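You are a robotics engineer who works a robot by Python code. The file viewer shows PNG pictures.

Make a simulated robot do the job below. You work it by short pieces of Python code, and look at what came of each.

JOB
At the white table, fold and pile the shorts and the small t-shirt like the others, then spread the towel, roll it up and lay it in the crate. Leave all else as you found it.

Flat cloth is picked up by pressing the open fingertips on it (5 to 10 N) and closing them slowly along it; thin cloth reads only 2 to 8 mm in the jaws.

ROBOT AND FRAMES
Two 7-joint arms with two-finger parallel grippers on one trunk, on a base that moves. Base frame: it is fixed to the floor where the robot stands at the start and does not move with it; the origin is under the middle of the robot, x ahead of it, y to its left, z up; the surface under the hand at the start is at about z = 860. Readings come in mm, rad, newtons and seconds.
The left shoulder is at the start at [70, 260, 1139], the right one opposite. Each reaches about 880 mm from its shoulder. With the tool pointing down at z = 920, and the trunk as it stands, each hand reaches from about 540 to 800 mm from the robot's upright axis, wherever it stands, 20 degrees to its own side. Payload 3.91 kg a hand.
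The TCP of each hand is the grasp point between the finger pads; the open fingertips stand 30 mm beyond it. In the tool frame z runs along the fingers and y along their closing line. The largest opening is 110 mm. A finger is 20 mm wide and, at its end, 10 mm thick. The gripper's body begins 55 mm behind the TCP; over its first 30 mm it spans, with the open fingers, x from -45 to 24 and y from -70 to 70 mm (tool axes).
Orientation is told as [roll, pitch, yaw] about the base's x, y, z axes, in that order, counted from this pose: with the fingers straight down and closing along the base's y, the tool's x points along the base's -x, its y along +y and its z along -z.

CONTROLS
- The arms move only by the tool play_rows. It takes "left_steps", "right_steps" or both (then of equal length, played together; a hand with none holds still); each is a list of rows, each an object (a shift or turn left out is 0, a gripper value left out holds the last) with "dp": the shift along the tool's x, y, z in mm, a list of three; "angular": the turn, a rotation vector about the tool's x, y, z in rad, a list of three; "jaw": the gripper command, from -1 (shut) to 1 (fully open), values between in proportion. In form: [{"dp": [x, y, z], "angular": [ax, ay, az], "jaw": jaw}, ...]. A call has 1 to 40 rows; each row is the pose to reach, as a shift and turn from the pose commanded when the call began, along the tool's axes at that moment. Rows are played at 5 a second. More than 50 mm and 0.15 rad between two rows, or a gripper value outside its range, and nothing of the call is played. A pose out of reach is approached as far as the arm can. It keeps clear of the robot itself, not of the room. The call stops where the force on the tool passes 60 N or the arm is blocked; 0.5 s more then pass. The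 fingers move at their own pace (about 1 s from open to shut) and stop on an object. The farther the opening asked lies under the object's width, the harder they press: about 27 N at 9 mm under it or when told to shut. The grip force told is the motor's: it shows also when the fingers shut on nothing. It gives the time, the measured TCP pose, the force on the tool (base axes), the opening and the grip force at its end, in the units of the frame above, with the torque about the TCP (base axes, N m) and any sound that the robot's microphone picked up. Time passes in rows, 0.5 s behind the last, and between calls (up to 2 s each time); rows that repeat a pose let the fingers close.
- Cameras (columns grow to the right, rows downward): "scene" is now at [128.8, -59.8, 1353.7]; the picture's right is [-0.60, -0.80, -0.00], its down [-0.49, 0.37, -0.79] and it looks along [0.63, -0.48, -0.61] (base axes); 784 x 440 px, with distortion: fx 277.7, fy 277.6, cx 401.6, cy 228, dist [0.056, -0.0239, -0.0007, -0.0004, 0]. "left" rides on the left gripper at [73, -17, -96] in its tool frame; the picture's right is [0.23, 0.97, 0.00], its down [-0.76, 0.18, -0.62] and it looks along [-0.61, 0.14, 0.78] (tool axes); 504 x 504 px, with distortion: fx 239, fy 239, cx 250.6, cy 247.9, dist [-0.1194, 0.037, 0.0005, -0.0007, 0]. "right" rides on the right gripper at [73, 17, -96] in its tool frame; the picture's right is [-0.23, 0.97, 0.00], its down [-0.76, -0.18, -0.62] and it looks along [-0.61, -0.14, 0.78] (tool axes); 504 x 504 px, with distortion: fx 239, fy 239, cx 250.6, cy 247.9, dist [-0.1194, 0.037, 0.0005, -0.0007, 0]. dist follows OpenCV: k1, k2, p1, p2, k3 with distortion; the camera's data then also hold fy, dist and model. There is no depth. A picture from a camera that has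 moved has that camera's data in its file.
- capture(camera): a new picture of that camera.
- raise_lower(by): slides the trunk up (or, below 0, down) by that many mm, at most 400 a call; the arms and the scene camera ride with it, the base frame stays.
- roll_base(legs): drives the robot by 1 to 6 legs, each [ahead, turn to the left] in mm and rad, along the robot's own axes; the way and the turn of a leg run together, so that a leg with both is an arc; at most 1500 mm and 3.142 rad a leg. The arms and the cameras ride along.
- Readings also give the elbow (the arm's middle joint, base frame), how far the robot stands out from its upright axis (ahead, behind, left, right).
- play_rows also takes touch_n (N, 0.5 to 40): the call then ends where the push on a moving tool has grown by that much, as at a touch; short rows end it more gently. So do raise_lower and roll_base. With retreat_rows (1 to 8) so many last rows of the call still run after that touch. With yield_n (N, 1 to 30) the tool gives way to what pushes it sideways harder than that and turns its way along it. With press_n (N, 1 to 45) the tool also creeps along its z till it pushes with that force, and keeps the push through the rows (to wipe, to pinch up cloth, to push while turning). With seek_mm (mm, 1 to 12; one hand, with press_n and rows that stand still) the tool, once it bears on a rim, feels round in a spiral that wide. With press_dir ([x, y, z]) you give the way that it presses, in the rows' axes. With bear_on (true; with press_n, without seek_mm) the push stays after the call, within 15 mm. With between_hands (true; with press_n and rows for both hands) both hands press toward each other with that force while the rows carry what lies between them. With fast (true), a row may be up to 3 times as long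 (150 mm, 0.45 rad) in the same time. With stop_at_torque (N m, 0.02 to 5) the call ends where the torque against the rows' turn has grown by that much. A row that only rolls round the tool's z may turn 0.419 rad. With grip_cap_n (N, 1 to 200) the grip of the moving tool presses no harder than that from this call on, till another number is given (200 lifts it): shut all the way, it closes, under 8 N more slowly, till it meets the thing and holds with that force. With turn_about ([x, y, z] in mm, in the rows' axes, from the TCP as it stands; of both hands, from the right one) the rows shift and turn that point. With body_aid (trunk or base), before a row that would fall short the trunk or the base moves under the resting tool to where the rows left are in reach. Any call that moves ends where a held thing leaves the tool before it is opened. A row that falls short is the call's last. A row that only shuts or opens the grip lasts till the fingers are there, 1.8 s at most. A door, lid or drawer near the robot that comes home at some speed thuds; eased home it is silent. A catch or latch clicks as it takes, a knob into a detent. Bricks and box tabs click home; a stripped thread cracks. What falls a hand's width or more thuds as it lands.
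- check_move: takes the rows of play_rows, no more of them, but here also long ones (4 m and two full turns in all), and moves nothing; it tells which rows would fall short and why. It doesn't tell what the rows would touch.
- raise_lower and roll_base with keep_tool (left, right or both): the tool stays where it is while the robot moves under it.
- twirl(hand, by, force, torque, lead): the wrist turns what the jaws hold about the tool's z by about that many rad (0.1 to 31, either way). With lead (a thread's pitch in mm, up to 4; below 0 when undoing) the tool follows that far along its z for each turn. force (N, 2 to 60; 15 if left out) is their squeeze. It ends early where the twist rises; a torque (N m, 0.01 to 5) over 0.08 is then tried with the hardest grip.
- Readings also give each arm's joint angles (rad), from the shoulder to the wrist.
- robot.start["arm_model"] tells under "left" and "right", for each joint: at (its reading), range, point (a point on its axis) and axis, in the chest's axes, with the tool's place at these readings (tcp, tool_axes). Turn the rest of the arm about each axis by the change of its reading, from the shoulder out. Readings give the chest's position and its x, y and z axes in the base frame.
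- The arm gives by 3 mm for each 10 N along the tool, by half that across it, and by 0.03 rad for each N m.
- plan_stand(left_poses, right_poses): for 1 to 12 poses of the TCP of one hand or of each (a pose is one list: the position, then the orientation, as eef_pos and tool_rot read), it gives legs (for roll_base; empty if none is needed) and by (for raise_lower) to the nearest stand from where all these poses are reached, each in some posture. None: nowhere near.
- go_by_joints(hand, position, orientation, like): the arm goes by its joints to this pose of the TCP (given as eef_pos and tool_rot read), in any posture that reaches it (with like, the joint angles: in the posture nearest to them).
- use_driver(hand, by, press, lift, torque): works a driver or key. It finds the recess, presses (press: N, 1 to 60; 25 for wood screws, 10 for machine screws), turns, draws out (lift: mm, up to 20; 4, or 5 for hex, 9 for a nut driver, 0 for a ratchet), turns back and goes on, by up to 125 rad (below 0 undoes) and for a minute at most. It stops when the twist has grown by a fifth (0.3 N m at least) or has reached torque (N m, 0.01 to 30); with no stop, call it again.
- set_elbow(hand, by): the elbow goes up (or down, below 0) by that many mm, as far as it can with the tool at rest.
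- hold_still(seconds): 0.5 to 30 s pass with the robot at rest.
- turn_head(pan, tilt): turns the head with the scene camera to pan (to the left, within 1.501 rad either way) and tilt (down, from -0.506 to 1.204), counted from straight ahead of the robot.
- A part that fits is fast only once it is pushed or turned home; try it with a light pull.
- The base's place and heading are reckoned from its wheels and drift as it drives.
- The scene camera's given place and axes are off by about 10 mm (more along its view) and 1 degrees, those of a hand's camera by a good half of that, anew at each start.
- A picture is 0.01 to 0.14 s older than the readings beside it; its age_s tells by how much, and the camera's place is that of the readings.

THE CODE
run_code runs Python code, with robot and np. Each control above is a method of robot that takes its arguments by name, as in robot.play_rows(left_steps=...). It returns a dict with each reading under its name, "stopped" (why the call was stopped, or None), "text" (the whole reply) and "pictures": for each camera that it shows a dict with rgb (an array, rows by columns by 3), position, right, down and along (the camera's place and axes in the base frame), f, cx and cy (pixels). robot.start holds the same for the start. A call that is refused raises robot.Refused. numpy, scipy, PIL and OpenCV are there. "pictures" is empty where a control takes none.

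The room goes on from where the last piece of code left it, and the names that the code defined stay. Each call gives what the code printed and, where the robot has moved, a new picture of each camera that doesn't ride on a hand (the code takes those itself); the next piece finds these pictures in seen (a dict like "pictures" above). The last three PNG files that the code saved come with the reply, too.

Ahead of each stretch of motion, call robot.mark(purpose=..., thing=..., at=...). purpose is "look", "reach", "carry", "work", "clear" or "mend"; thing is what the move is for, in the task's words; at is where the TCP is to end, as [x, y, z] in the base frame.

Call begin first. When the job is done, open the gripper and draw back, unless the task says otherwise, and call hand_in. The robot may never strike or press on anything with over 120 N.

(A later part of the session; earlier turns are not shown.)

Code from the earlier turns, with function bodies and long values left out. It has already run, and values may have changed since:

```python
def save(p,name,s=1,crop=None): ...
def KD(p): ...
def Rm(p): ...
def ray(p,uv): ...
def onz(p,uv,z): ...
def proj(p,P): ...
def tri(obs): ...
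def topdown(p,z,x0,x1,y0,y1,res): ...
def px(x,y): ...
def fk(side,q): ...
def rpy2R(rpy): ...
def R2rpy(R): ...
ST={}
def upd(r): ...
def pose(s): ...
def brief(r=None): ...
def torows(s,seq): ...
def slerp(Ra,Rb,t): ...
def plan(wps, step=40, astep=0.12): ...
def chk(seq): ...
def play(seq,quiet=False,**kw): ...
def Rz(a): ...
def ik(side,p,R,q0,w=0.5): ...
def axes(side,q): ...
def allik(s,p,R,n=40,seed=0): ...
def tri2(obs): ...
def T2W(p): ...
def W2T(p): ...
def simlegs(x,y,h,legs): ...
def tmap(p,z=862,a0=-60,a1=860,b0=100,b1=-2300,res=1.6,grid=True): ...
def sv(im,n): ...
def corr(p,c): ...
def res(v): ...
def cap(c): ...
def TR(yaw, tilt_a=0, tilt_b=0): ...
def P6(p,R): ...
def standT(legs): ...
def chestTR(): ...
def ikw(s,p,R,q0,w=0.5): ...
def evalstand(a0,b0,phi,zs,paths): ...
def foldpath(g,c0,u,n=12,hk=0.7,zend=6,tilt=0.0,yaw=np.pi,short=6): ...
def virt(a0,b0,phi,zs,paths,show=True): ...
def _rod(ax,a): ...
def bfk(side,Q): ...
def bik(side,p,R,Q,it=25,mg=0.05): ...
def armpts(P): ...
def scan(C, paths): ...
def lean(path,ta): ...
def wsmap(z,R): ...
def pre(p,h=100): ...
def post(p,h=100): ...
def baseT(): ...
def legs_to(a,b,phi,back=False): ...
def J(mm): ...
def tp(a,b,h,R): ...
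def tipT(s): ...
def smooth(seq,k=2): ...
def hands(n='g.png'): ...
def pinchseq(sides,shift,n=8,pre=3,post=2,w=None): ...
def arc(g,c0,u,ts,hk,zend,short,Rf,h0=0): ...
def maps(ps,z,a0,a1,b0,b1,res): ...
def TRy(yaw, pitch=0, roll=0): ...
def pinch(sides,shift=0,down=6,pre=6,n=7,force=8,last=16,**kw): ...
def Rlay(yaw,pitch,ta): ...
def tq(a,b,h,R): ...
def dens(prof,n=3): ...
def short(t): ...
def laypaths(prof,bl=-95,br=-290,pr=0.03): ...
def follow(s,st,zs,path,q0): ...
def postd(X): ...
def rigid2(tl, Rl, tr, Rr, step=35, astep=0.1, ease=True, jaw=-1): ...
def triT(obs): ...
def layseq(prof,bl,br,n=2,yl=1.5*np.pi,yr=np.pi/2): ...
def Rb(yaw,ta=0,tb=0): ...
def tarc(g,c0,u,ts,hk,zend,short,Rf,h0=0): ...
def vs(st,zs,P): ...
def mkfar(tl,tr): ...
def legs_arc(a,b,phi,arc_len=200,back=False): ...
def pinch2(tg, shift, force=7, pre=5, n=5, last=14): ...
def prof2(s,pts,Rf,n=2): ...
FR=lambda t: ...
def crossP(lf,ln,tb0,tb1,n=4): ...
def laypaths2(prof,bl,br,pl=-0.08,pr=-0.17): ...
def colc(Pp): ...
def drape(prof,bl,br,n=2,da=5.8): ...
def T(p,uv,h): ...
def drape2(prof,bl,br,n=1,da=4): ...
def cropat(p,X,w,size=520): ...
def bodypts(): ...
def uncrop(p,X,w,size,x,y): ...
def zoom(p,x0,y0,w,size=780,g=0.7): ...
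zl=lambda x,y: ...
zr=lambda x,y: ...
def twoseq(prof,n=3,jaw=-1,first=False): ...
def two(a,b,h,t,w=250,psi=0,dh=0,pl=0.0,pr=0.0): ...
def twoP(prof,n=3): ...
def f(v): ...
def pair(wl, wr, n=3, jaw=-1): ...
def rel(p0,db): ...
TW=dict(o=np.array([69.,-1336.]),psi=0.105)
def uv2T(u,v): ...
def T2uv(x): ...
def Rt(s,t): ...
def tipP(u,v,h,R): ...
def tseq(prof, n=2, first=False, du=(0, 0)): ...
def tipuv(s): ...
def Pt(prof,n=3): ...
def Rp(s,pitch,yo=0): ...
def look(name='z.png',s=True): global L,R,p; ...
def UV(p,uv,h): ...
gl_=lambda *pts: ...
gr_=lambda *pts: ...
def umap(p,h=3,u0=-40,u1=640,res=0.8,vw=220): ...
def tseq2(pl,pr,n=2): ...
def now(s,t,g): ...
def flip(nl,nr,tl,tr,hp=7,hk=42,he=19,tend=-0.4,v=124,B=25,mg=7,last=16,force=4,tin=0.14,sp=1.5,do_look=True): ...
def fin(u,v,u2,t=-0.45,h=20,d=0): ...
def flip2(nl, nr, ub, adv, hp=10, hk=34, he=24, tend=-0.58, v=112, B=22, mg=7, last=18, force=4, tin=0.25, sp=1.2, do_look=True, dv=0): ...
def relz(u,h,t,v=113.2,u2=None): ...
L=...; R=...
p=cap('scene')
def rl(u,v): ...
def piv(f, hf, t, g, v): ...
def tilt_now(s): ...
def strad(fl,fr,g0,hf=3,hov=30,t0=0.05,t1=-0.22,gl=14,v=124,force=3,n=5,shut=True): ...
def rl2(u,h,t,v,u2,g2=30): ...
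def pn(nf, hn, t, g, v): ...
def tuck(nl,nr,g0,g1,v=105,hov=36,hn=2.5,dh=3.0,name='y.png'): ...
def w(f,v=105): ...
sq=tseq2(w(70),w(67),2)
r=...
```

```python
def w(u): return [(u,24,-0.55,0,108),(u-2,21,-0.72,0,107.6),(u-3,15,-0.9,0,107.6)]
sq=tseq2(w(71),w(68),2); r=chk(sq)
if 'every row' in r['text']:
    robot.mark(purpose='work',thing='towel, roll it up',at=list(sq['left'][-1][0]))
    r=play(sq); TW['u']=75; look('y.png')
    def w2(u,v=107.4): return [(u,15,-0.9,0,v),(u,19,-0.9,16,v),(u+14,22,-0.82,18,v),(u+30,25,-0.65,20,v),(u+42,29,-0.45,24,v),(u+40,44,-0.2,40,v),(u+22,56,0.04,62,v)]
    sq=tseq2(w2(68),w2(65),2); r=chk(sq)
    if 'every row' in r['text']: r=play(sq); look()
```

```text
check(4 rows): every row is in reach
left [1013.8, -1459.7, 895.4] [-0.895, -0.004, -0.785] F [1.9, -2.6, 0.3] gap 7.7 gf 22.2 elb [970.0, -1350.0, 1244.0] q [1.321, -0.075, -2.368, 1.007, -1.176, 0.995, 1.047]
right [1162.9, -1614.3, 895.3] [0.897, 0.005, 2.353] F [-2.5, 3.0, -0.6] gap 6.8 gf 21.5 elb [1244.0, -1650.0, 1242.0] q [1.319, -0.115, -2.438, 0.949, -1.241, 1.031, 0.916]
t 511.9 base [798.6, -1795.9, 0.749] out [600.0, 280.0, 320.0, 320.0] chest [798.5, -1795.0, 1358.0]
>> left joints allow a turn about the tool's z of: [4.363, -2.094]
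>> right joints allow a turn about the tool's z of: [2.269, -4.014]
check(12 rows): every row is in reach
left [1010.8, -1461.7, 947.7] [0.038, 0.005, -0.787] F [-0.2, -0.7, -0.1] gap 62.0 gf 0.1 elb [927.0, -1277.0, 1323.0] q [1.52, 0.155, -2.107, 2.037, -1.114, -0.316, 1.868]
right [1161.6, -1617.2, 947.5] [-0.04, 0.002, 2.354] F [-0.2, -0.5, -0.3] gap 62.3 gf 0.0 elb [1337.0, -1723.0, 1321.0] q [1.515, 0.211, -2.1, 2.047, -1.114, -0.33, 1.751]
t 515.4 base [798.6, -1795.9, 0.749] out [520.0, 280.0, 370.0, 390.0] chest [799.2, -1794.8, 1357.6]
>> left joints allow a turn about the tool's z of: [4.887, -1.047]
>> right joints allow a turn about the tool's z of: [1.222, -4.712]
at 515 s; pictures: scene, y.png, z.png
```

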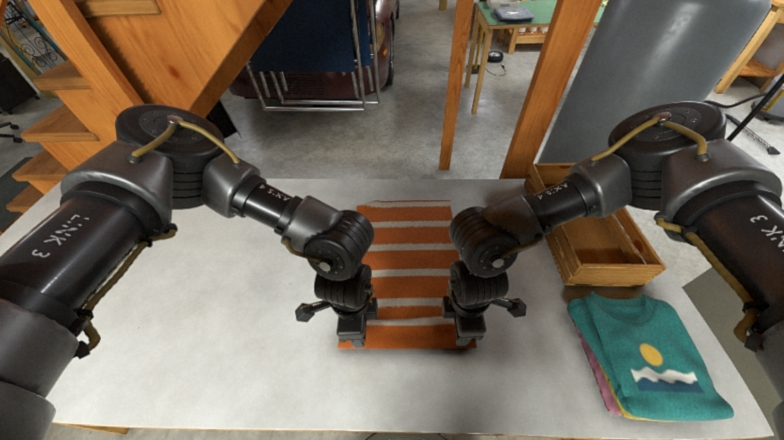

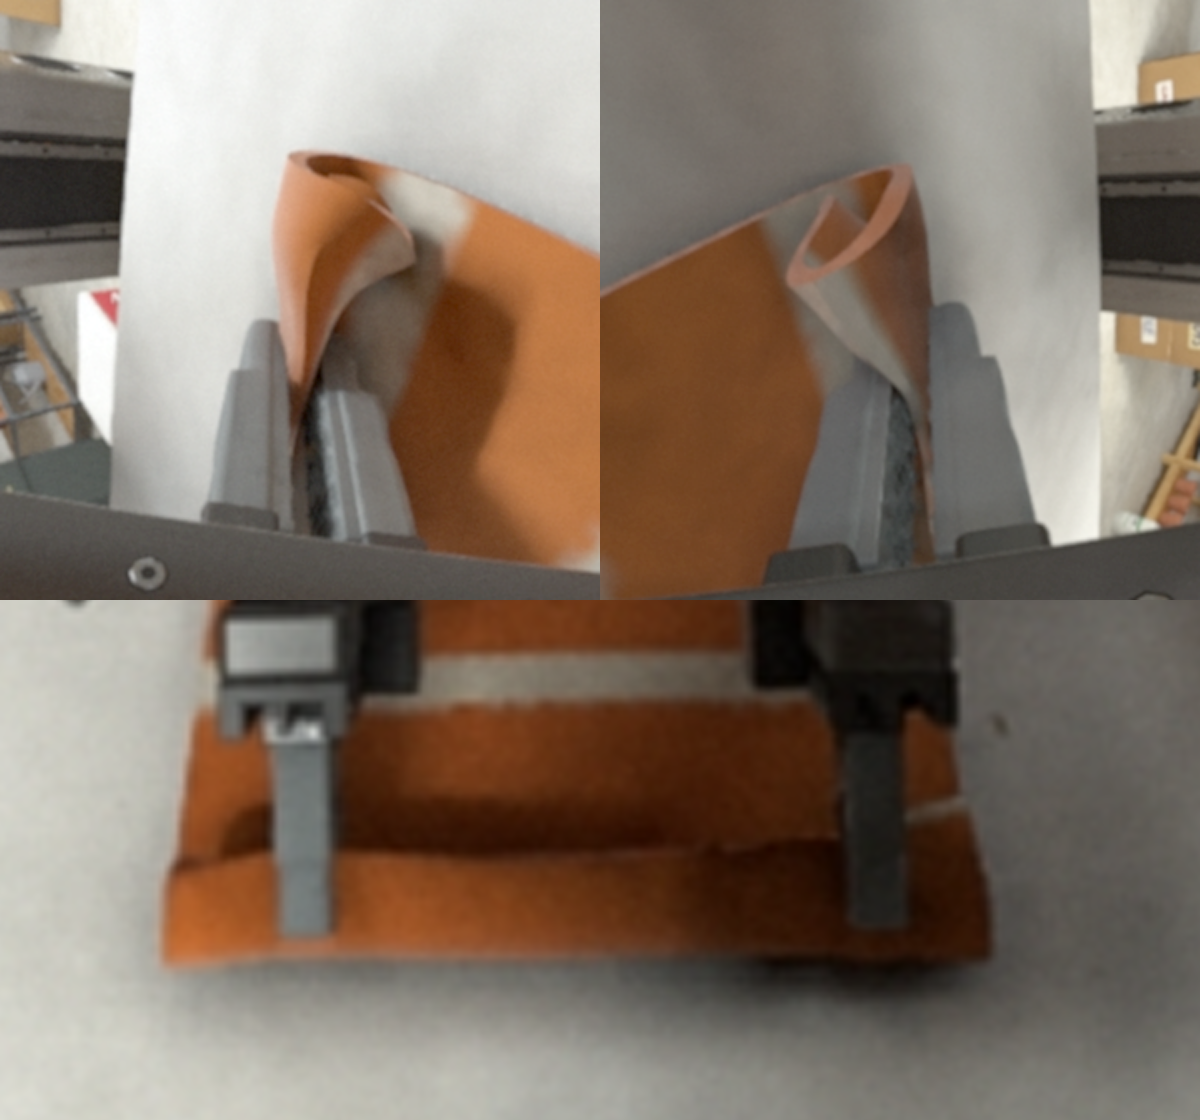

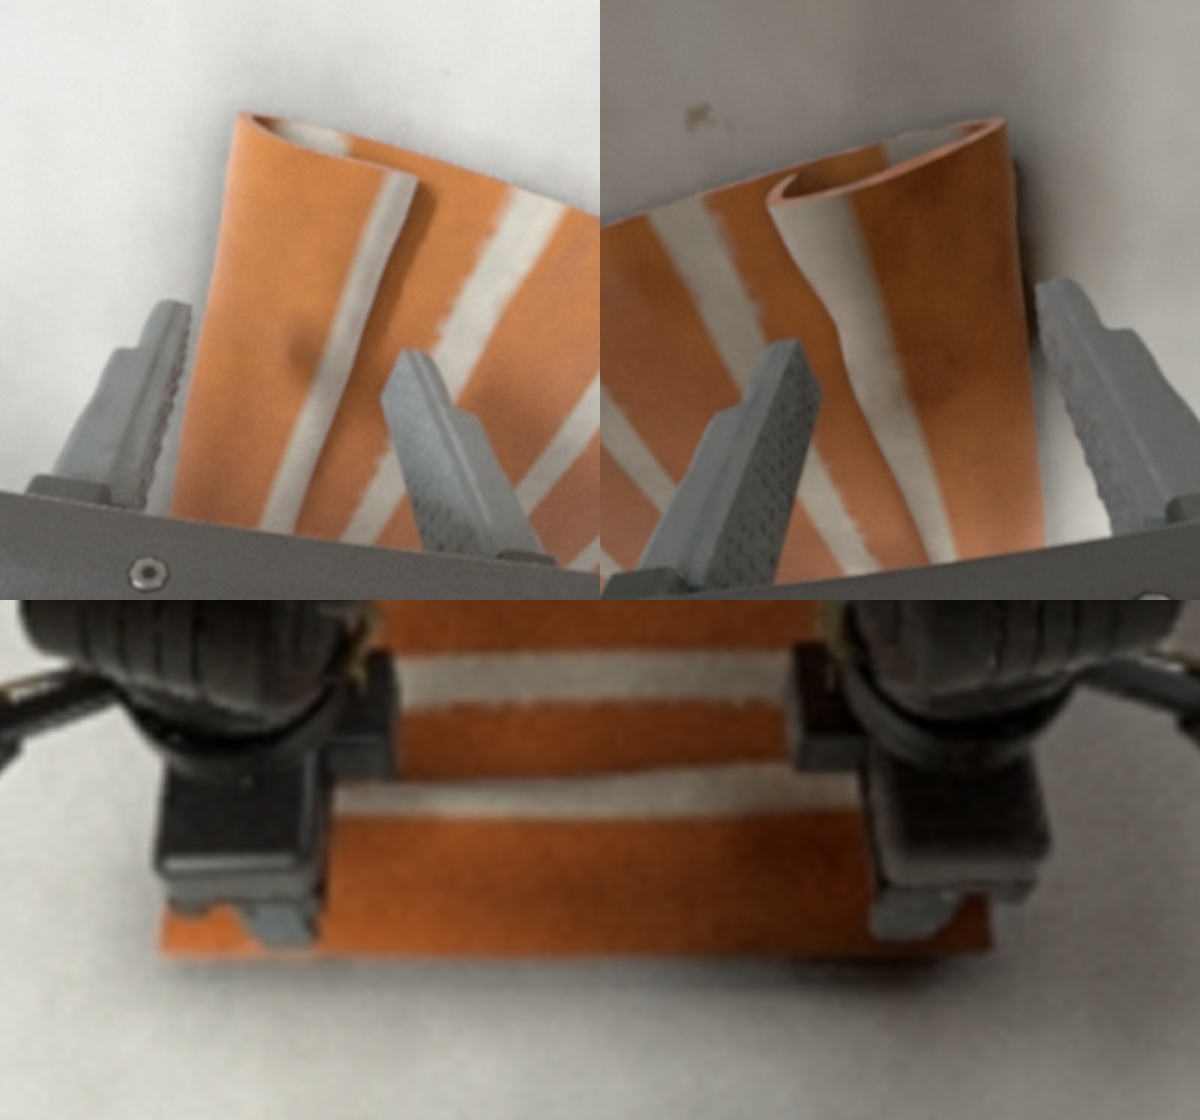

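```python
print('L near',UV(L,gl_((240,115),(220,230),(200,350),(170,505)),7),'far',UV(L,gl_((418,178),(380,285),(345,390),(295,530)),10))
print('R near',UV(R,gr_((1004,122),(1018,250),(1030,380),(1043,540)),7),'far',UV(R,gr_((767,205),(830,315),(865,420),(928,555)),12))
print('stripe',UV(L,gl_((510,188),(435,350)),3),UV(R,gr_((705,195),(765,335)),3))
sv((255*(umap(p,10,20,200,0.3,190)/255.)**0.7).astype('uint8'),'m.png')
```

```text
L near [[66.0, 164.0], [66.0, 125.0], [65.0, 72.0], [62.0, -32.0]] far [[130.0, 160.0], [131.0, 118.0], [133.0, 66.0], [136.0, -37.0]]
R near [[50.0, -152.0], [51.0, -110.0], [53.0, -52.0], [55.0, 62.0]] far [[131.0, -146.0], [124.0, -102.0], [127.0, -49.0], [122.0, 57.0]]
stripe [[169.0, 165.0], [170.0, 91.0]] [[155.0, -154.0], [158.0, -95.0]]
at 515 s; pictures: m.png
```

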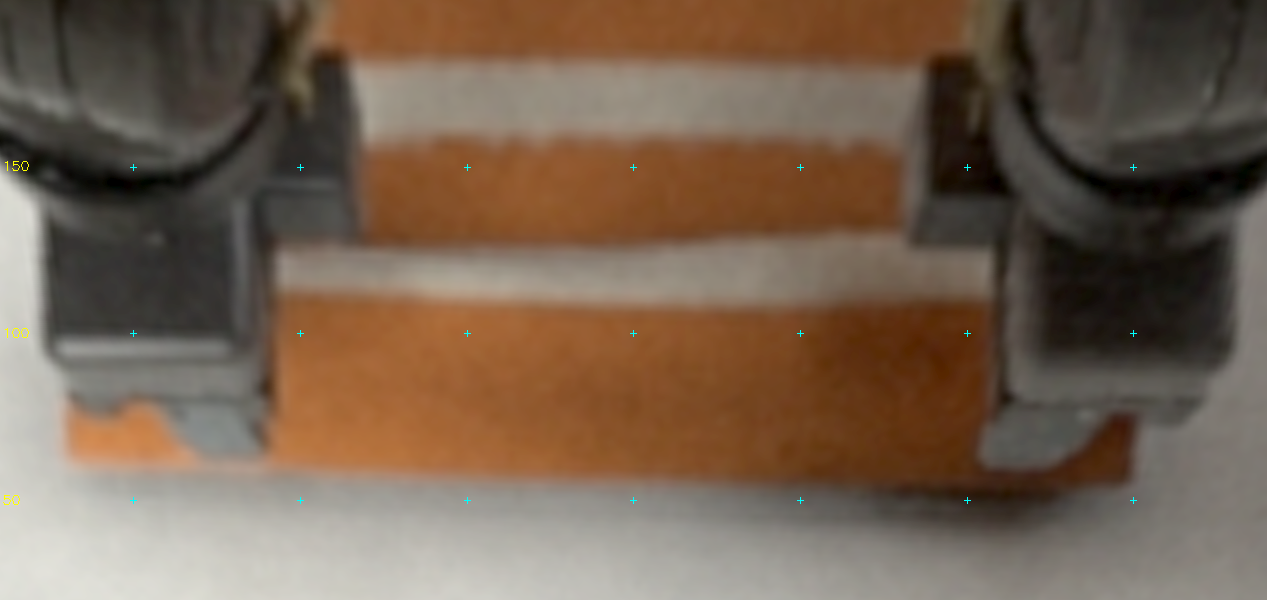

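```python
def wa(s,nf,v=122):
    u0,h0,_,_,v0=now(s,0,0); g=30; t=-0.13
    e=(nf+g/2,9.5,t,g,v)
    return [(u0,h0,tilt_now(s),ST[s+'_finger_gap'],v0),(e[0]-5,38,t*0.7,g,v),(e[0],22,t,g,v),e]
def wb(nf,v=122):
    out=[(nf+15,9.5,-0.13,30,v)]
    for g in (23,16,10): out.append((nf+g/2,9.5 if g>20 else 10,-0.13,g,v))
    out+=[(nf+3,10,-0.13,0,v)]*2
    return out
sq=tseq2(wa('left',105),wa('right',107),2); s2=tseq2(wb(105),wb(107),1)
r=chk({s:sq[s]+s2[s] for s in sq})
if 'every row' in r['text']:
    robot.mark(purpose='mend',thing='towel, core fell open',at=list(s2['left'][-1][0]))
    r=play(sq,quiet=True); La,Ra=cap('left'),cap('right'); print(ST['left_ft_force'],ST['right_ft_force'])
    r=play(s2); Lb,Rb=cap('left'),cap('right')
    sv(np.vstack([np.hstack([zoom(La,120,85,240,550),zoom(Ra,140,85,240,550)]),np.hstack([zoom(Lb,120,85,240,550),zoom(Rb,140,85,240,550)])]),'y.png')
```

```text
check(11 rows): every row is in reach
[-0.5, -0.5, 1.5] [0.3, -0.4, 0.3]
left [1018.6, -1434.7, 902.1] [-0.138, 0.0, -0.785] F [0.3, 0.3, 1.5] gap 1.5 gf 1.0 elb [909.0, -1266.0, 1294.0] q [1.443, 0.208, -2.138, 1.77, -1.007, -0.096, 1.569]
right [1191.2, -1607.0, 902.2] [0.129, 0.002, 2.354] F [0.3, -0.1, 0.3] gap 4.4 gf 27.0 elb [1340.0, -1735.0, 1292.0] q [1.438, 0.239, -2.122, 1.754, -1.033, -0.099, 1.452]
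t 518.5 base [798.6, -1795.9, 0.749] out [510.0, 280.0, 380.0, 390.0] chest [798.6, -1795.1, 1357.7]
>> left joints allow a turn about the tool's z of: [4.712, -1.571]
>> right joints allow a turn about the tool's z of: [1.571, -4.538]
at 519 s; pictures: scene, y.png
```

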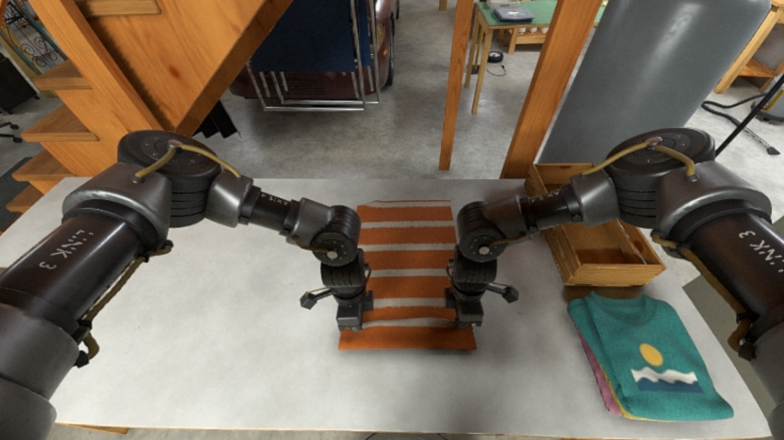

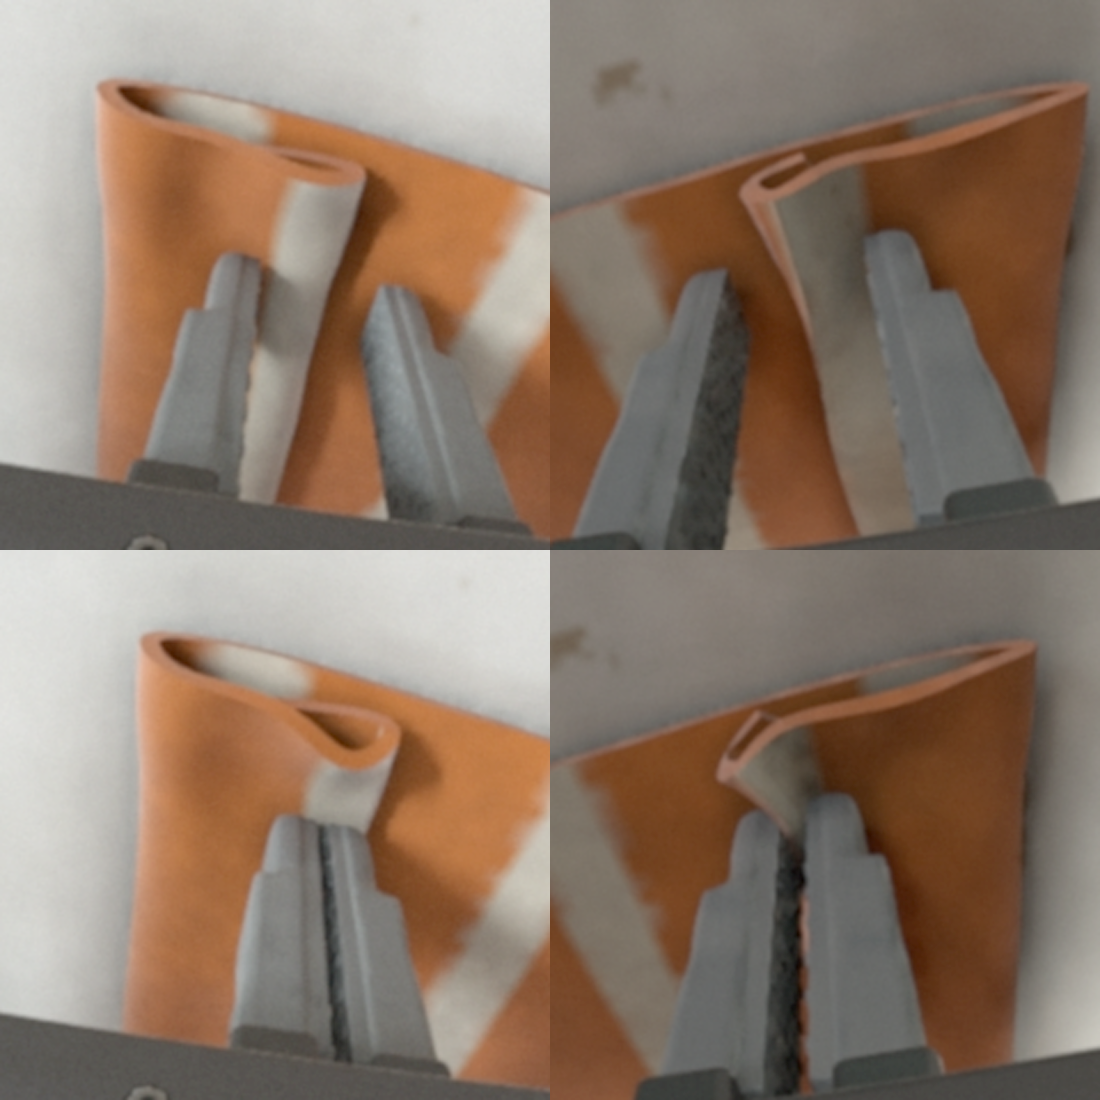

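```python
nf=101;v=122
def nq(g,t,hn=10.2): return (nf+g/2*np.cos(t),hn+g/2*np.sin(t),t,g,v)
w=[(108,10,-0.13,2,v),(110,17,-0.15,20,v),(nf+16,17,-0.16,33,v),nq(33,-0.15),nq(33,-0.15),nq(25,-0.2),nq(18,-0.27),nq(11,-0.3)]
e=list(nq(6,-0.3,9.8)); e[3]=0; w+=[tuple(e)]*2
sq={'left':tseq2(w,w,1)['left']}; r=chk(sq)
if 'every row' in r['text']:
    robot.mark(purpose='mend',thing='towel, core fell open',at=list(sq['left'][-1][0]))
    r=play(sq); Lb,Rb=cap('left'),cap('right')
    sv(np.hstack([zoom(Lb,120,85,240,550),zoom(Rb,140,85,240,550)]),'y.png')
```

```text
check(9 rows): every row is in reach
left [1018.0, -1433.7, 900.8] [-0.297, 0.003, -0.789] F [0.0, 1.4, 4.6] gap 6.6 gf 7.0 elb [911.0, -1270.0, 1288.0] q [1.426, 0.199, -2.122, 1.637, -1.035, 0.117, 1.464]
right [1190.9, -1606.9, 902.3] [0.129, 0.002, 2.354] F [0.3, -0.2, 0.3] gap 4.4 gf 26.7 elb [1340.0, -1735.0, 1292.0] q [1.438, 0.237, -2.122, 1.752, -1.033, -0.099, 1.452]
t 520.4 base [798.6, -1795.9, 0.749] out [530.0, 280.0, 380.0, 390.0] chest [798.2, -1795.2, 1357.8]
>> left joints allow a turn about the tool's z of: [4.538, -1.571]
at 520 s; pictures: scene, y.png
```

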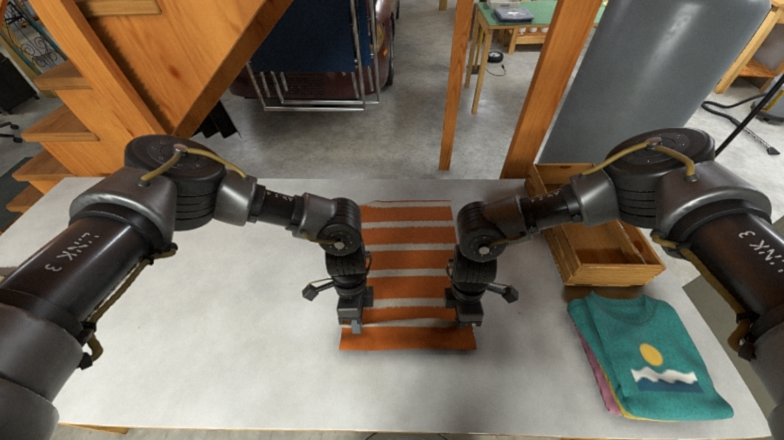

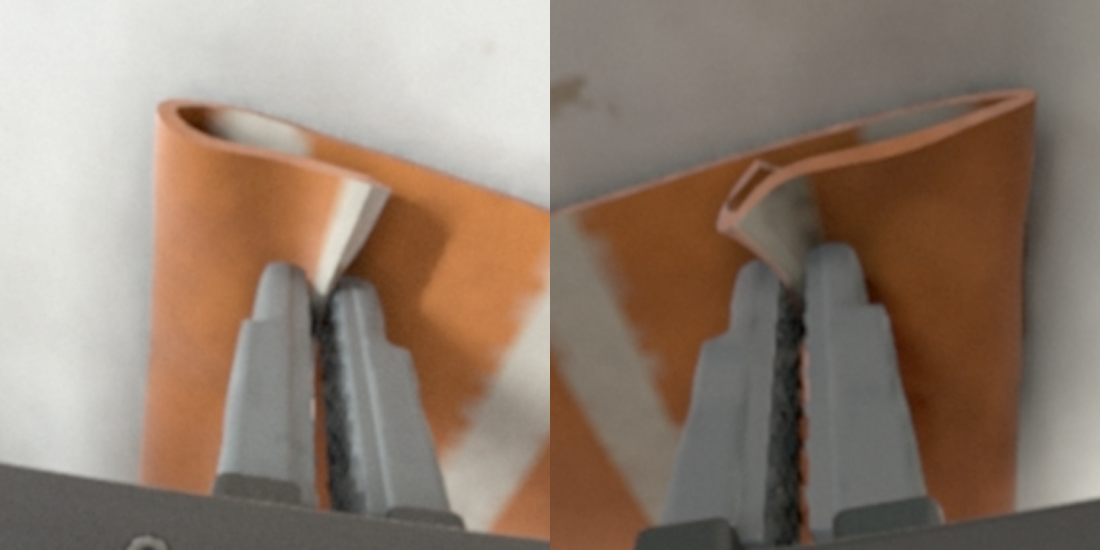

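```python
pl=[(104,9,-0.3,0,122),(96,26,-0.4,0,123),(66,36,-0.55,0,123.3),(38,32,-0.65,0,123.3),(42,23,-0.72,0,123.3),(51,15,-0.75,0,123.3)]
pr=[(110,10,-0.13,0,122),(101,26,-0.33,0,123),(68,35,-0.55,0,123.3),(38,31,-0.65,0,123.3),(43,22,-0.72,0,123.3),(53,15,-0.75,0,123.3)]
sq=tseq2(pl,pr,2); r=chk(sq)
if 'every row' in r['text']:
    robot.mark(purpose='work',thing='towel, roll it up',at=list(sq['left'][-1][0]))
    r=play(sq); TW['u']=50; look()
```

```text
check(10 rows): every row is in reach
left [988.9, -1464.5, 897.7] [-0.749, -0.003, -0.792] F [0.2, 0.3, 1.4] gap 5.5 gf 4.6 elb [930.0, -1297.0, 1255.0] q [1.339, 0.11, -2.164, 1.347, -1.14, 0.623, 1.244]
right [1163.6, -1636.4, 898.9] [0.747, 0.0, 2.355] F [0.2, 0.3, -0.6] gap 4.4 gf 27.1 elb [1303.0, -1697.0, 1260.0] q [1.356, 0.094, -2.204, 1.302, -1.183, 0.649, 1.131]
t 522.9 base [798.6, -1795.9, 0.749] out [570.0, 280.0, 360.0, 350.0] chest [798.9, -1795.0, 1358.6]
>> left joints allow a turn about the tool's z of: [4.538, -1.92]
>> right joints allow a turn about the tool's z of: [1.92, -4.363]
at 523 s; pictures: scene, z.png
```

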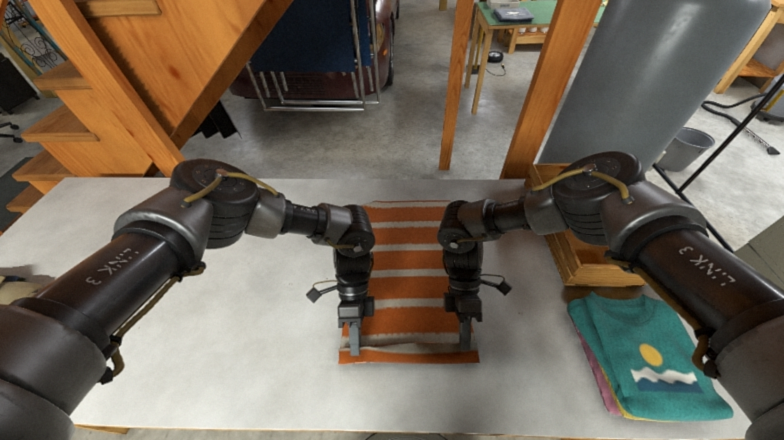

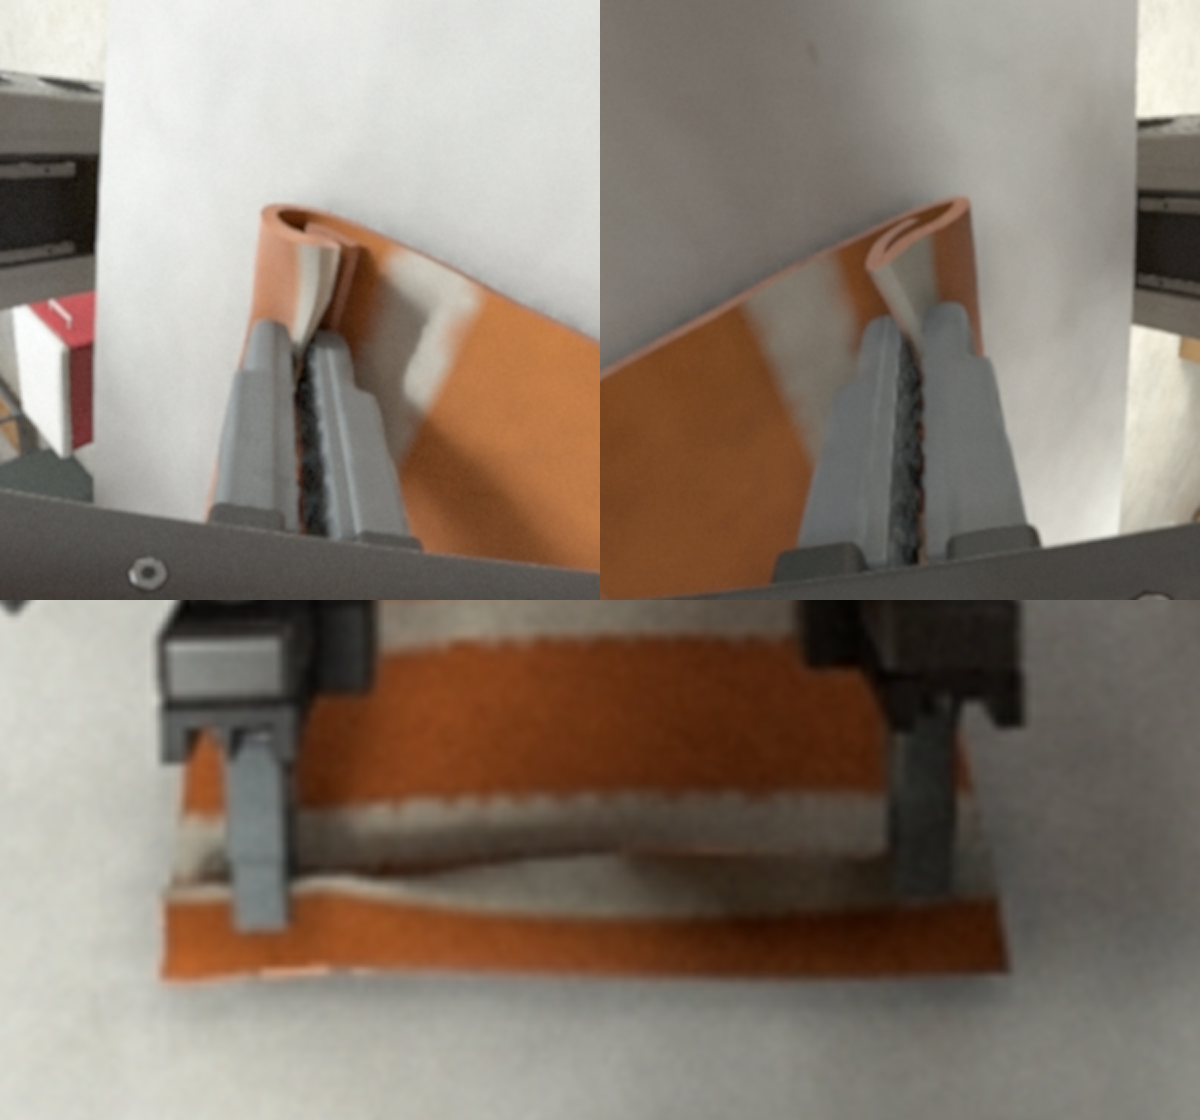

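```python
import inspect
look('z.png'); print(tipuv('left'),tipuv('right'),tilt_now('left'),tilt_now('right'))
import dis
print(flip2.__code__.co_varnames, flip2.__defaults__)
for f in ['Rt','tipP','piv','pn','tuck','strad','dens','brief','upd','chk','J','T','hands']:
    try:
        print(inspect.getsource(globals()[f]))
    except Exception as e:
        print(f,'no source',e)
save(p,'s.png',1.5)
```

```text
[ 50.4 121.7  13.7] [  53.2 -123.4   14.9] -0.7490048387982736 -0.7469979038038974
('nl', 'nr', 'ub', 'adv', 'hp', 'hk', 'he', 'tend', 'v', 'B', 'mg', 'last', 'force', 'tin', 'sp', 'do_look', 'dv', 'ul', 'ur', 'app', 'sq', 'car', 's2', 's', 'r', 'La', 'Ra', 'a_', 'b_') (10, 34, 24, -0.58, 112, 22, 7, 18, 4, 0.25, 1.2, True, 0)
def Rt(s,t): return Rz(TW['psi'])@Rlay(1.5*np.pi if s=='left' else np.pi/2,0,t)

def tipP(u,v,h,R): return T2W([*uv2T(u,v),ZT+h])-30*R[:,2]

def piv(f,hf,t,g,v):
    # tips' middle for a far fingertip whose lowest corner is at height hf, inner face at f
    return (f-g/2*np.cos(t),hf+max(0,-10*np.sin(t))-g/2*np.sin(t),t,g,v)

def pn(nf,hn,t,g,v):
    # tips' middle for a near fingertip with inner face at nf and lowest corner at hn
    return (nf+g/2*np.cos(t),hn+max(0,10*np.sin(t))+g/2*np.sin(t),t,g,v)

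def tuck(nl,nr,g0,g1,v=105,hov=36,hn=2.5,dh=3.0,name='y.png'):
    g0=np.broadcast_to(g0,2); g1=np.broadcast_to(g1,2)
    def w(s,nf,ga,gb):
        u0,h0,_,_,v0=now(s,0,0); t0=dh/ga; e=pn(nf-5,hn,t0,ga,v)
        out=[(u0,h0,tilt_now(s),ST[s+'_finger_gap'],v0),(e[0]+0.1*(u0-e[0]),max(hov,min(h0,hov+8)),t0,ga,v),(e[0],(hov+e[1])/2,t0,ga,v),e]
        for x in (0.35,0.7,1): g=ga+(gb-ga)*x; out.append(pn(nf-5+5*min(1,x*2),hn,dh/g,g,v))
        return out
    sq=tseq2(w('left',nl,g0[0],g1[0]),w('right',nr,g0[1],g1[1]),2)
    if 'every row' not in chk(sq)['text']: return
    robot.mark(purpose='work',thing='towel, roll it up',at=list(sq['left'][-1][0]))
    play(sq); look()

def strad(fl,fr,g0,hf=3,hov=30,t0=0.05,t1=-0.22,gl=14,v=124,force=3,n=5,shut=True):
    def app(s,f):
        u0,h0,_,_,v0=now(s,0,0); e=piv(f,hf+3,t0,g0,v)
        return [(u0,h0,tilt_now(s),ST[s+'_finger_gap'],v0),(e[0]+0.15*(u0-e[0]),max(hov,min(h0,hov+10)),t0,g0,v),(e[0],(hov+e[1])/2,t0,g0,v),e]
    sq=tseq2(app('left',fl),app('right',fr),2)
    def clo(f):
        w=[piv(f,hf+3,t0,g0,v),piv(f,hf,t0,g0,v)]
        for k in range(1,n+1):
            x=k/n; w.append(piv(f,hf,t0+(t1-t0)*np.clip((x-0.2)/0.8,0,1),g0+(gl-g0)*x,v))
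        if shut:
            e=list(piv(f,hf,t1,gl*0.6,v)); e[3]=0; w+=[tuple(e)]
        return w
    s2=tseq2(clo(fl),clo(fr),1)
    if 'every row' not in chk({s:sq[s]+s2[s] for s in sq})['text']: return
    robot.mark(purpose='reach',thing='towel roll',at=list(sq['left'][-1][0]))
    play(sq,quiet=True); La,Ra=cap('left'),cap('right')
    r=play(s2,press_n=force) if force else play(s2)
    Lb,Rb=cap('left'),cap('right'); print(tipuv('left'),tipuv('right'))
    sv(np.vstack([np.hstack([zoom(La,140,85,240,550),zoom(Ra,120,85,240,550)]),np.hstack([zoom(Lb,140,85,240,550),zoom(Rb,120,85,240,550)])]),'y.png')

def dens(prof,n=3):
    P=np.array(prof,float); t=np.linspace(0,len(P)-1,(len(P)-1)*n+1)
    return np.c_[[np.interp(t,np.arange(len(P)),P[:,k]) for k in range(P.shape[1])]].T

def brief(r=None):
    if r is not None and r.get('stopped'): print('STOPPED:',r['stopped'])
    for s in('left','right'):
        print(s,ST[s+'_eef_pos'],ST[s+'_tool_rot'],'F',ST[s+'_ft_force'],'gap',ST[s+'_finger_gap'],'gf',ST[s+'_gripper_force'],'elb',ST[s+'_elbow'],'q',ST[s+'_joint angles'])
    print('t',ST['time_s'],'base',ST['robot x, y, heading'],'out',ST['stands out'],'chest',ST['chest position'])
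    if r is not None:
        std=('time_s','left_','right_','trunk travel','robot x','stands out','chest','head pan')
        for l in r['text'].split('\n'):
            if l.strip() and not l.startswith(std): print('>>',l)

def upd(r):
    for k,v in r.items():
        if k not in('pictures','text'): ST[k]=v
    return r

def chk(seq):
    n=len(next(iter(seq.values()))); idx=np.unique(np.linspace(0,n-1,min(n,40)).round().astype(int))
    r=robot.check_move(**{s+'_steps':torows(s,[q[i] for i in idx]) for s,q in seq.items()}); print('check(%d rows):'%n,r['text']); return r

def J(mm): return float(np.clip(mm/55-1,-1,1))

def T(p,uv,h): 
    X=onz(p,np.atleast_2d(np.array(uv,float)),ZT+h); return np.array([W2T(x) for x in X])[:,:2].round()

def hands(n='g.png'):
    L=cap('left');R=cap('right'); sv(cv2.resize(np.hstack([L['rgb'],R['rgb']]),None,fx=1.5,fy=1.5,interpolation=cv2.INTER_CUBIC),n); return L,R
at 523 s; pictures: z.png, s.png
```

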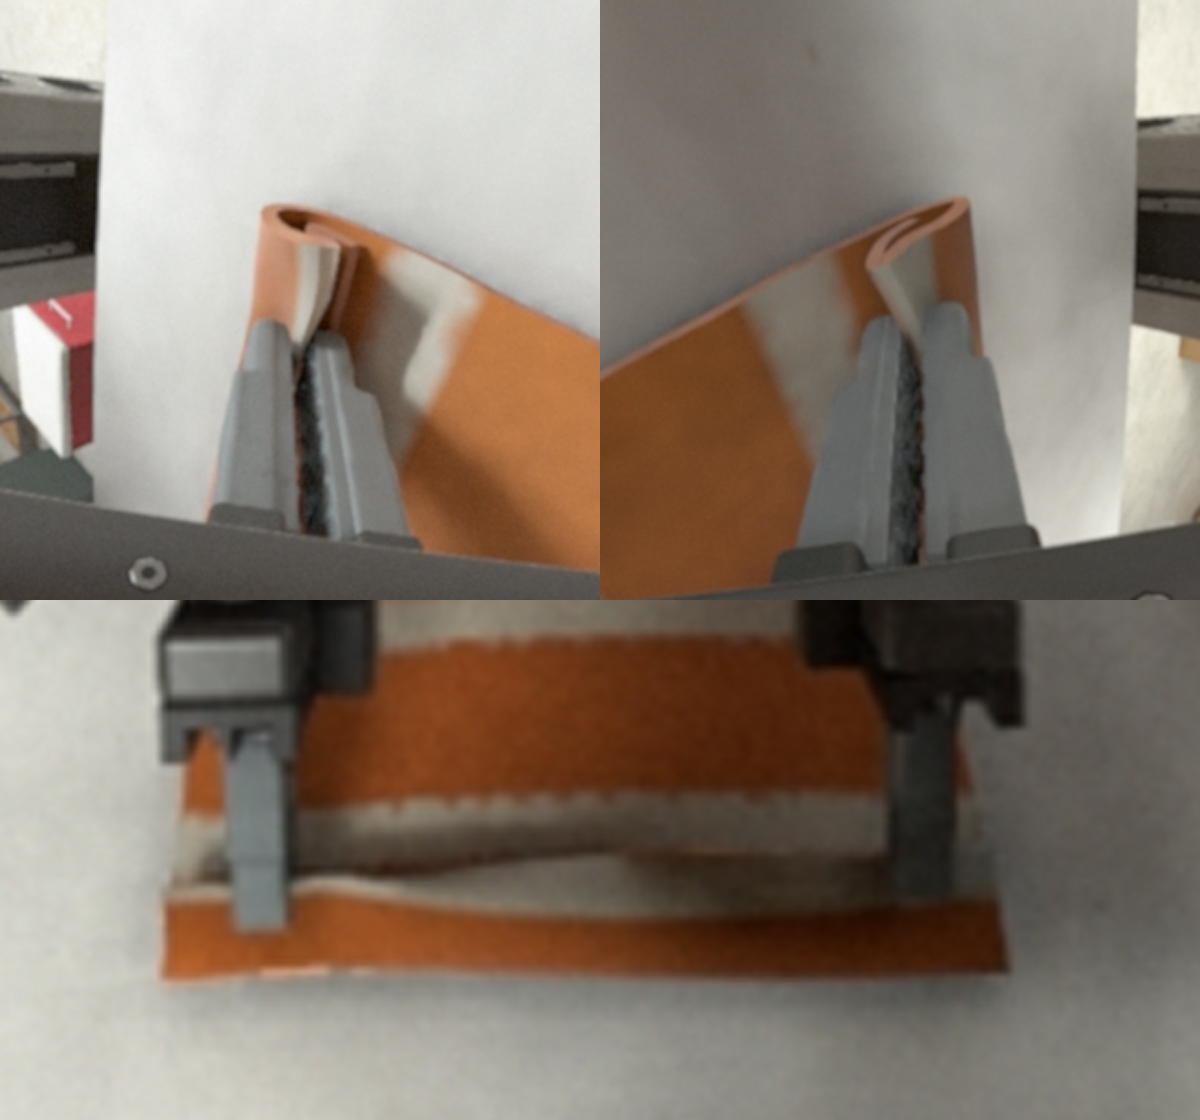

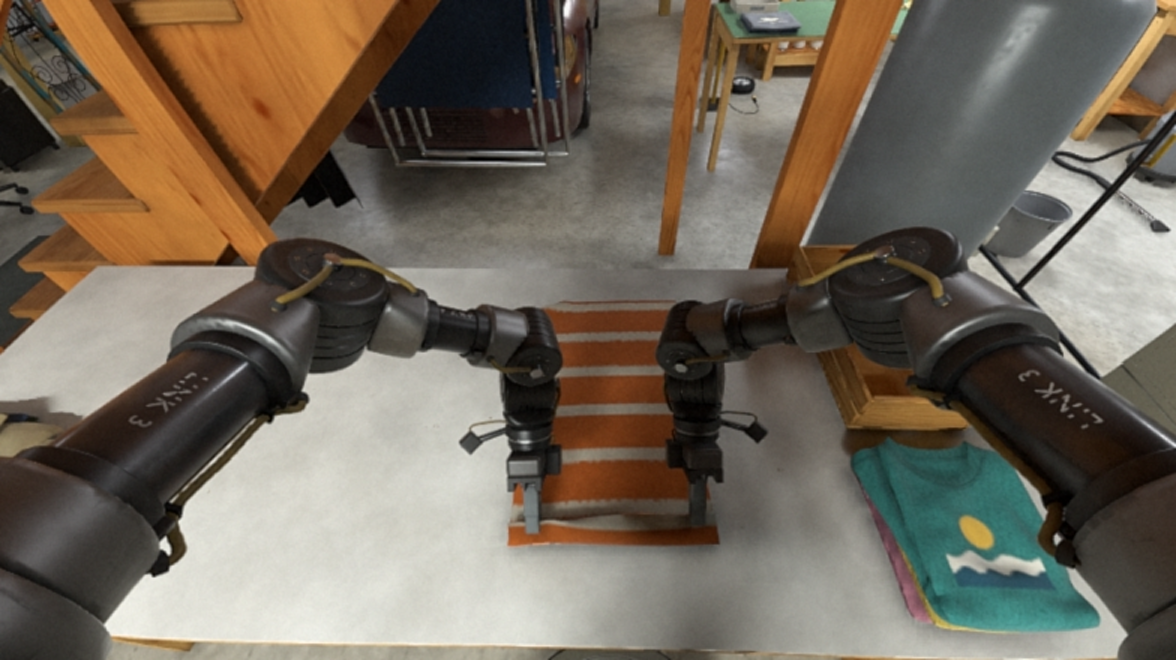

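```python
pl=rl2(51.5,14.5,-0.75,122.5,40); pr=rl2(53,15,-0.75,123.3,40)
sq=tseq2(pl,pr,2)
r=chk(sq)
if 'every row' in r['text']:
    robot.mark(purpose='work',thing='towel, roll it up',at=list(sq['left'][-1][0]))
    play(sq); look()
```

```text
check(10 rows): every row is in reach
left [964.8, -1490.2, 938.0] [0.122, -0.003, -0.787] F [-0.1, -0.5, 0.2] gap 30.8 gf 0.1 elb [943.0, -1296.0, 1301.0] q [1.466, 0.087, -2.175, 2.222, -1.189, -0.548, 2.133]
right [1134.6, -1660.2, 938.9] [-0.119, -0.002, 2.347] F [-0.3, -0.7, -0.1] gap 31.0 gf 0.1 elb [1327.0, -1714.0, 1300.0] q [1.464, 0.171, -2.159, 2.227, -1.182, -0.553, 1.983]
t 525.4 base [798.6, -1795.9, 0.749] out [520.0, 280.0, 350.0, 380.0] chest [798.5, -1795.5, 1357.5]
>> left joints allow a turn about the tool's z of: [5.061, -0.873]
>> right joints allow a turn about the tool's z of: [1.047, -4.887]
at 525 s; pictures: scene, z.png
```

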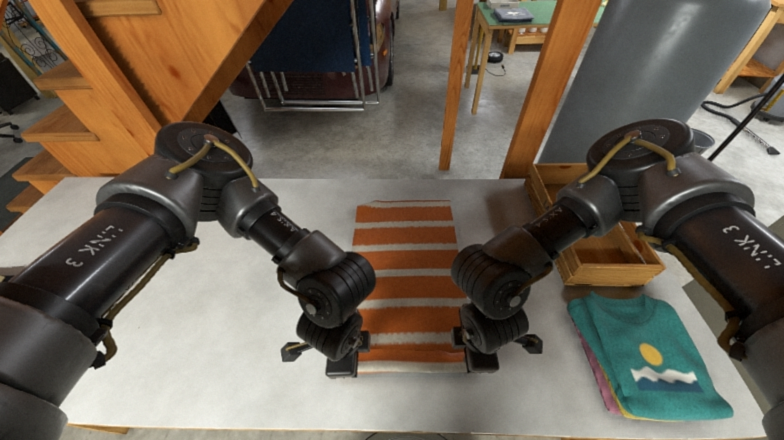

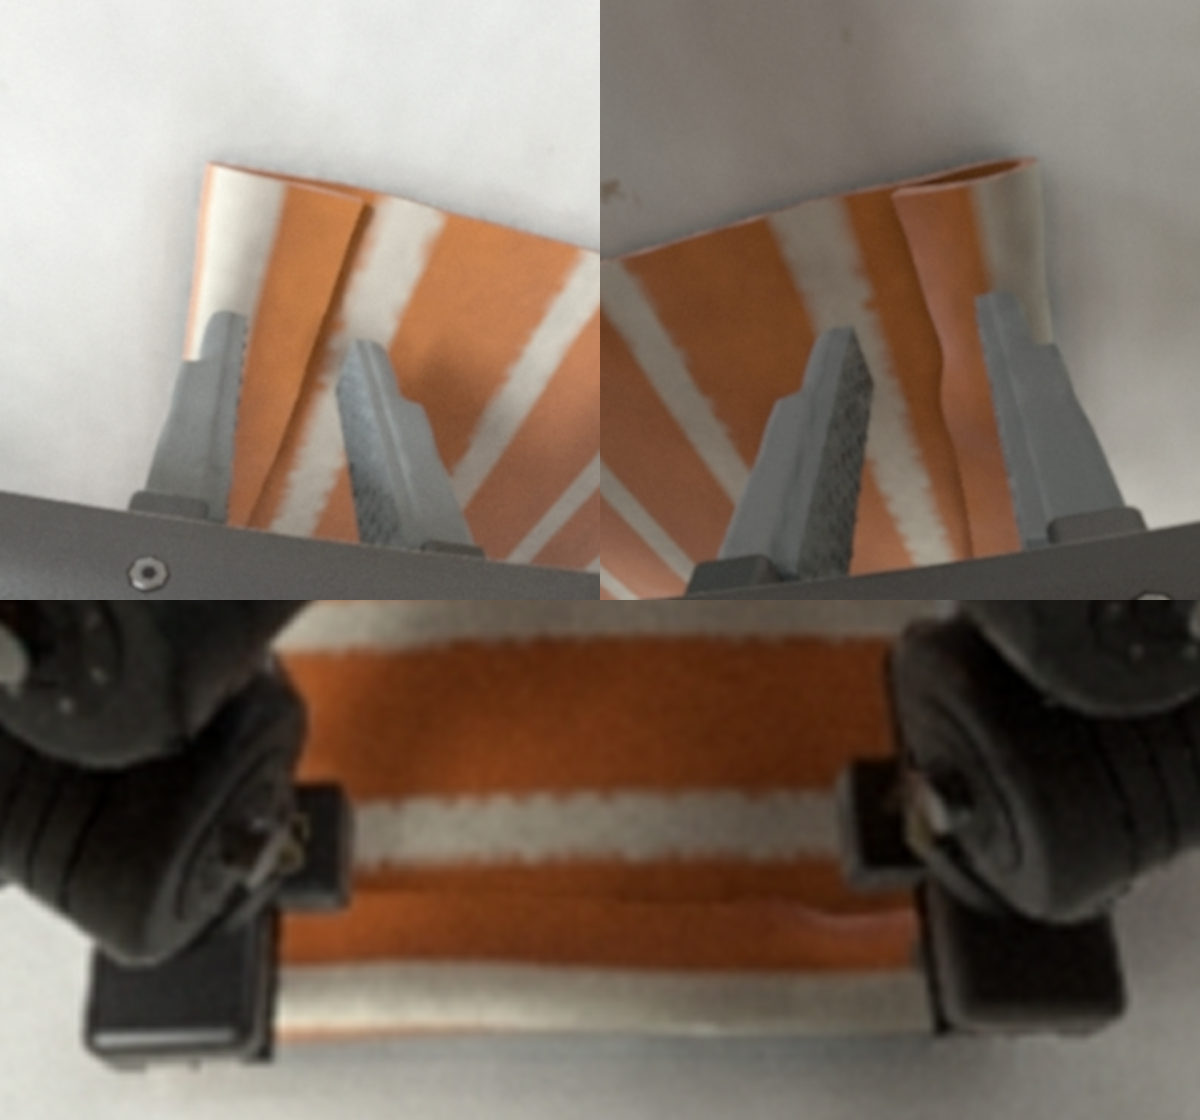

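```python
print('L near',UV(L,gl_((208,163),(196,290),(186,358)),5),'hem',UV(L,gl_((364,204),(325,335),(262,495)),7))
print('R near',UV(R,gr_((1038,160),(1048,280),(1055,340)),5),'hem',UV(R,gr_((895,193),(942,355),(968,540)),7))
print('L side',UV(L,gl_((208,163),(400,195),(590,250)),3),'R side',UV(R,gr_((1038,160),(800,205),(620,255)),3))
im=umap(p,5,-40,260,0.4); sv(im,'m.png')
import io,contextlib
def pseudo(co,ind=0):
    st=[];out=[]
    for i in dis.get_instructions(co):
        if i.opname in('LOAD_FAST','LOAD_GLOBAL','LOAD_DEREF','LOAD_CONST','LOAD_ATTR','LOAD_METHOD','STORE_FAST','STORE_DEREF','BINARY_OP','KW_NAMES','LOAD_FAST_LOAD_FAST','LOAD_FAST_BORROW'):
            s=i.argrepr.replace('NULL + ','').replace('NULL|self + ','')
            if s.startswith('<code'): s='<code>'
            out.append(('='+s+';') if i.opname.startswith('STORE') else s)
        elif i.opname.startswith('BUILD_TUPLE'): out.append('T%d'%i.arg)
        elif i.opname=='CALL': out.append('C%d'%i.arg)
        elif i.opname.startswith('BINARY_'): out.append(i.opname[7:10].lower())
        elif i.opname=='UNARY_NEGATIVE': out.append('neg')
    print(co.co_name,':',' '.join(out))
    for c in co.co_consts:
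        if hasattr(c,'co_code'): pseudo(c,ind+1)
pseudo(flip2.__code__)
```

```text
L near [[11.0, 161.0], [13.0, 115.0], [13.0, 84.0]] hem [[66.0, 159.0], [68.0, 105.0], [62.0, 5.0]]
R near [[-2.0, -151.0], [-1.0, -111.0], [-2.0, -87.0]] hem [[43.0, -151.0], [42.0, -88.0], [54.0, 33.0]]
L side [[11.0, 160.0], [80.0, 164.0], [170.0, 163.0]] R side [[-2.0, -151.0], [77.0, -154.0], [157.0, -155.0]]
flip2 : B, mg + =g0; nl, mg - g0 2 / + =ul; nr, mg - g0 2 / + =ur; np broadcast_to + NULL|self adv 2 C2 =adv; np broadcast_to + NULL|self ub 2 C2 =ub; g0 hp tin v T4 <code> =app; tseq2 + NULL app 'left' ul C2 app 'right' ur C2 2 C3 =sq; he hk sp tend tin v T6 <code> =car; tseq2 + NULL car nl, B + 5 - hp ub 0 sub adv 0 sub C4 car nr, B + 5 - hp ub 1 sub adv 1 sub C4 3 C3 =s2; 'every row' chk + NULL sq =s; s sq s sub s2 s sub + =s; C1 'text' sub robot mark + NULL|self 'reach' 'towel roll, near edge' list + NULL sq 'left' sub -1 sub 0 sub C1 ('purpose', 'thing', 'at') play + NULL sq True ('quiet',) pinch2 + NULL uv2T + NULL ul v C2 hp uv2T + NULL ur v neg C2 hp ('left', 'right') 1 -1 ('left', 'right') force 1 3 last ('force', 'pre', 'n', 'last') =r; print + NULL tipuv + NULL 'left' C1 tipuv + NULL 'right' C1 C2 cap + NULL 'left' C1 cap + NULL 'right' C1 =Ra; =La; sv + NULL np hstack + NULL|self zoom + NULL La 130 65 240 600 C5 zoom + NULL Ra 130 65 240 600 C5 C1 'y.png' C2 min + NULL ST 'left_finger_gap' sub ST 'right_finger_gap' sub C2 3.5 print + NULL 'missed' C1 tipuv + NULL 'left' C1 tipuv + NULL 'right' C1 =b_; =a_; tseq2 + NULL car a_ 0 sub a_ 2 sub ub 0 sub adv 0 sub C4 car b_ 0 sub b_ 2 sub ub 1 sub adv 1 sub C4 3 C3 =s2; robot mark + NULL|self 'work' 'towel, roll it up' list + NULL s2 'left' sub -1 sub 0 sub C1 ('purpose', 'thing', 'at') play + NULL s2 C1 ub mean + NULL|self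 C0 adv mean + NULL|self C0 + 15 - TW 'u' do_look look + NULL C0 =s;
app : now + NULL s 0 0 C3 float + NULL np arcsin + NULL|self Rz + NULL TH neg C1 pose + NULL s C1 1 sub None None 2 T2 sub @ 0 sub C1 C1 =t0; ST s '_finger_gap' + sub =gg; u0, h0 t0, gg v0 T5 u 0.25 u0, u - * + max + NULL h0 8 - hp 30 + C2 0.5 t0 tin + * g0 v T5 u hp 19 + tin g0 v T5 u hp 5 + tin g0 v T5
car : u0, h0 tin 0 v T5 =w; u0, ub - 5 w, u0 0.5 ub, u0 - * + h0 5 + tin 0 v sp 2 / + T5 ub, h0 7 + tin 0.08 - 0 v sp + T5 += =w; w, ub 6 + h0 0.7 hk h0 - * + tin 0.35 tend tin - * + 0 v sp + T5 ub 0.38 adv * + hk tin 0.65 tend tin - * + 0 v sp + T5 ub 0.85 adv * + hk 5 - tin 0.9 tend tin - * + 0 v sp + T5 ub, adv + he tend 0 v sp + T5 += =w; w
at 525 s; pictures: m.png
```

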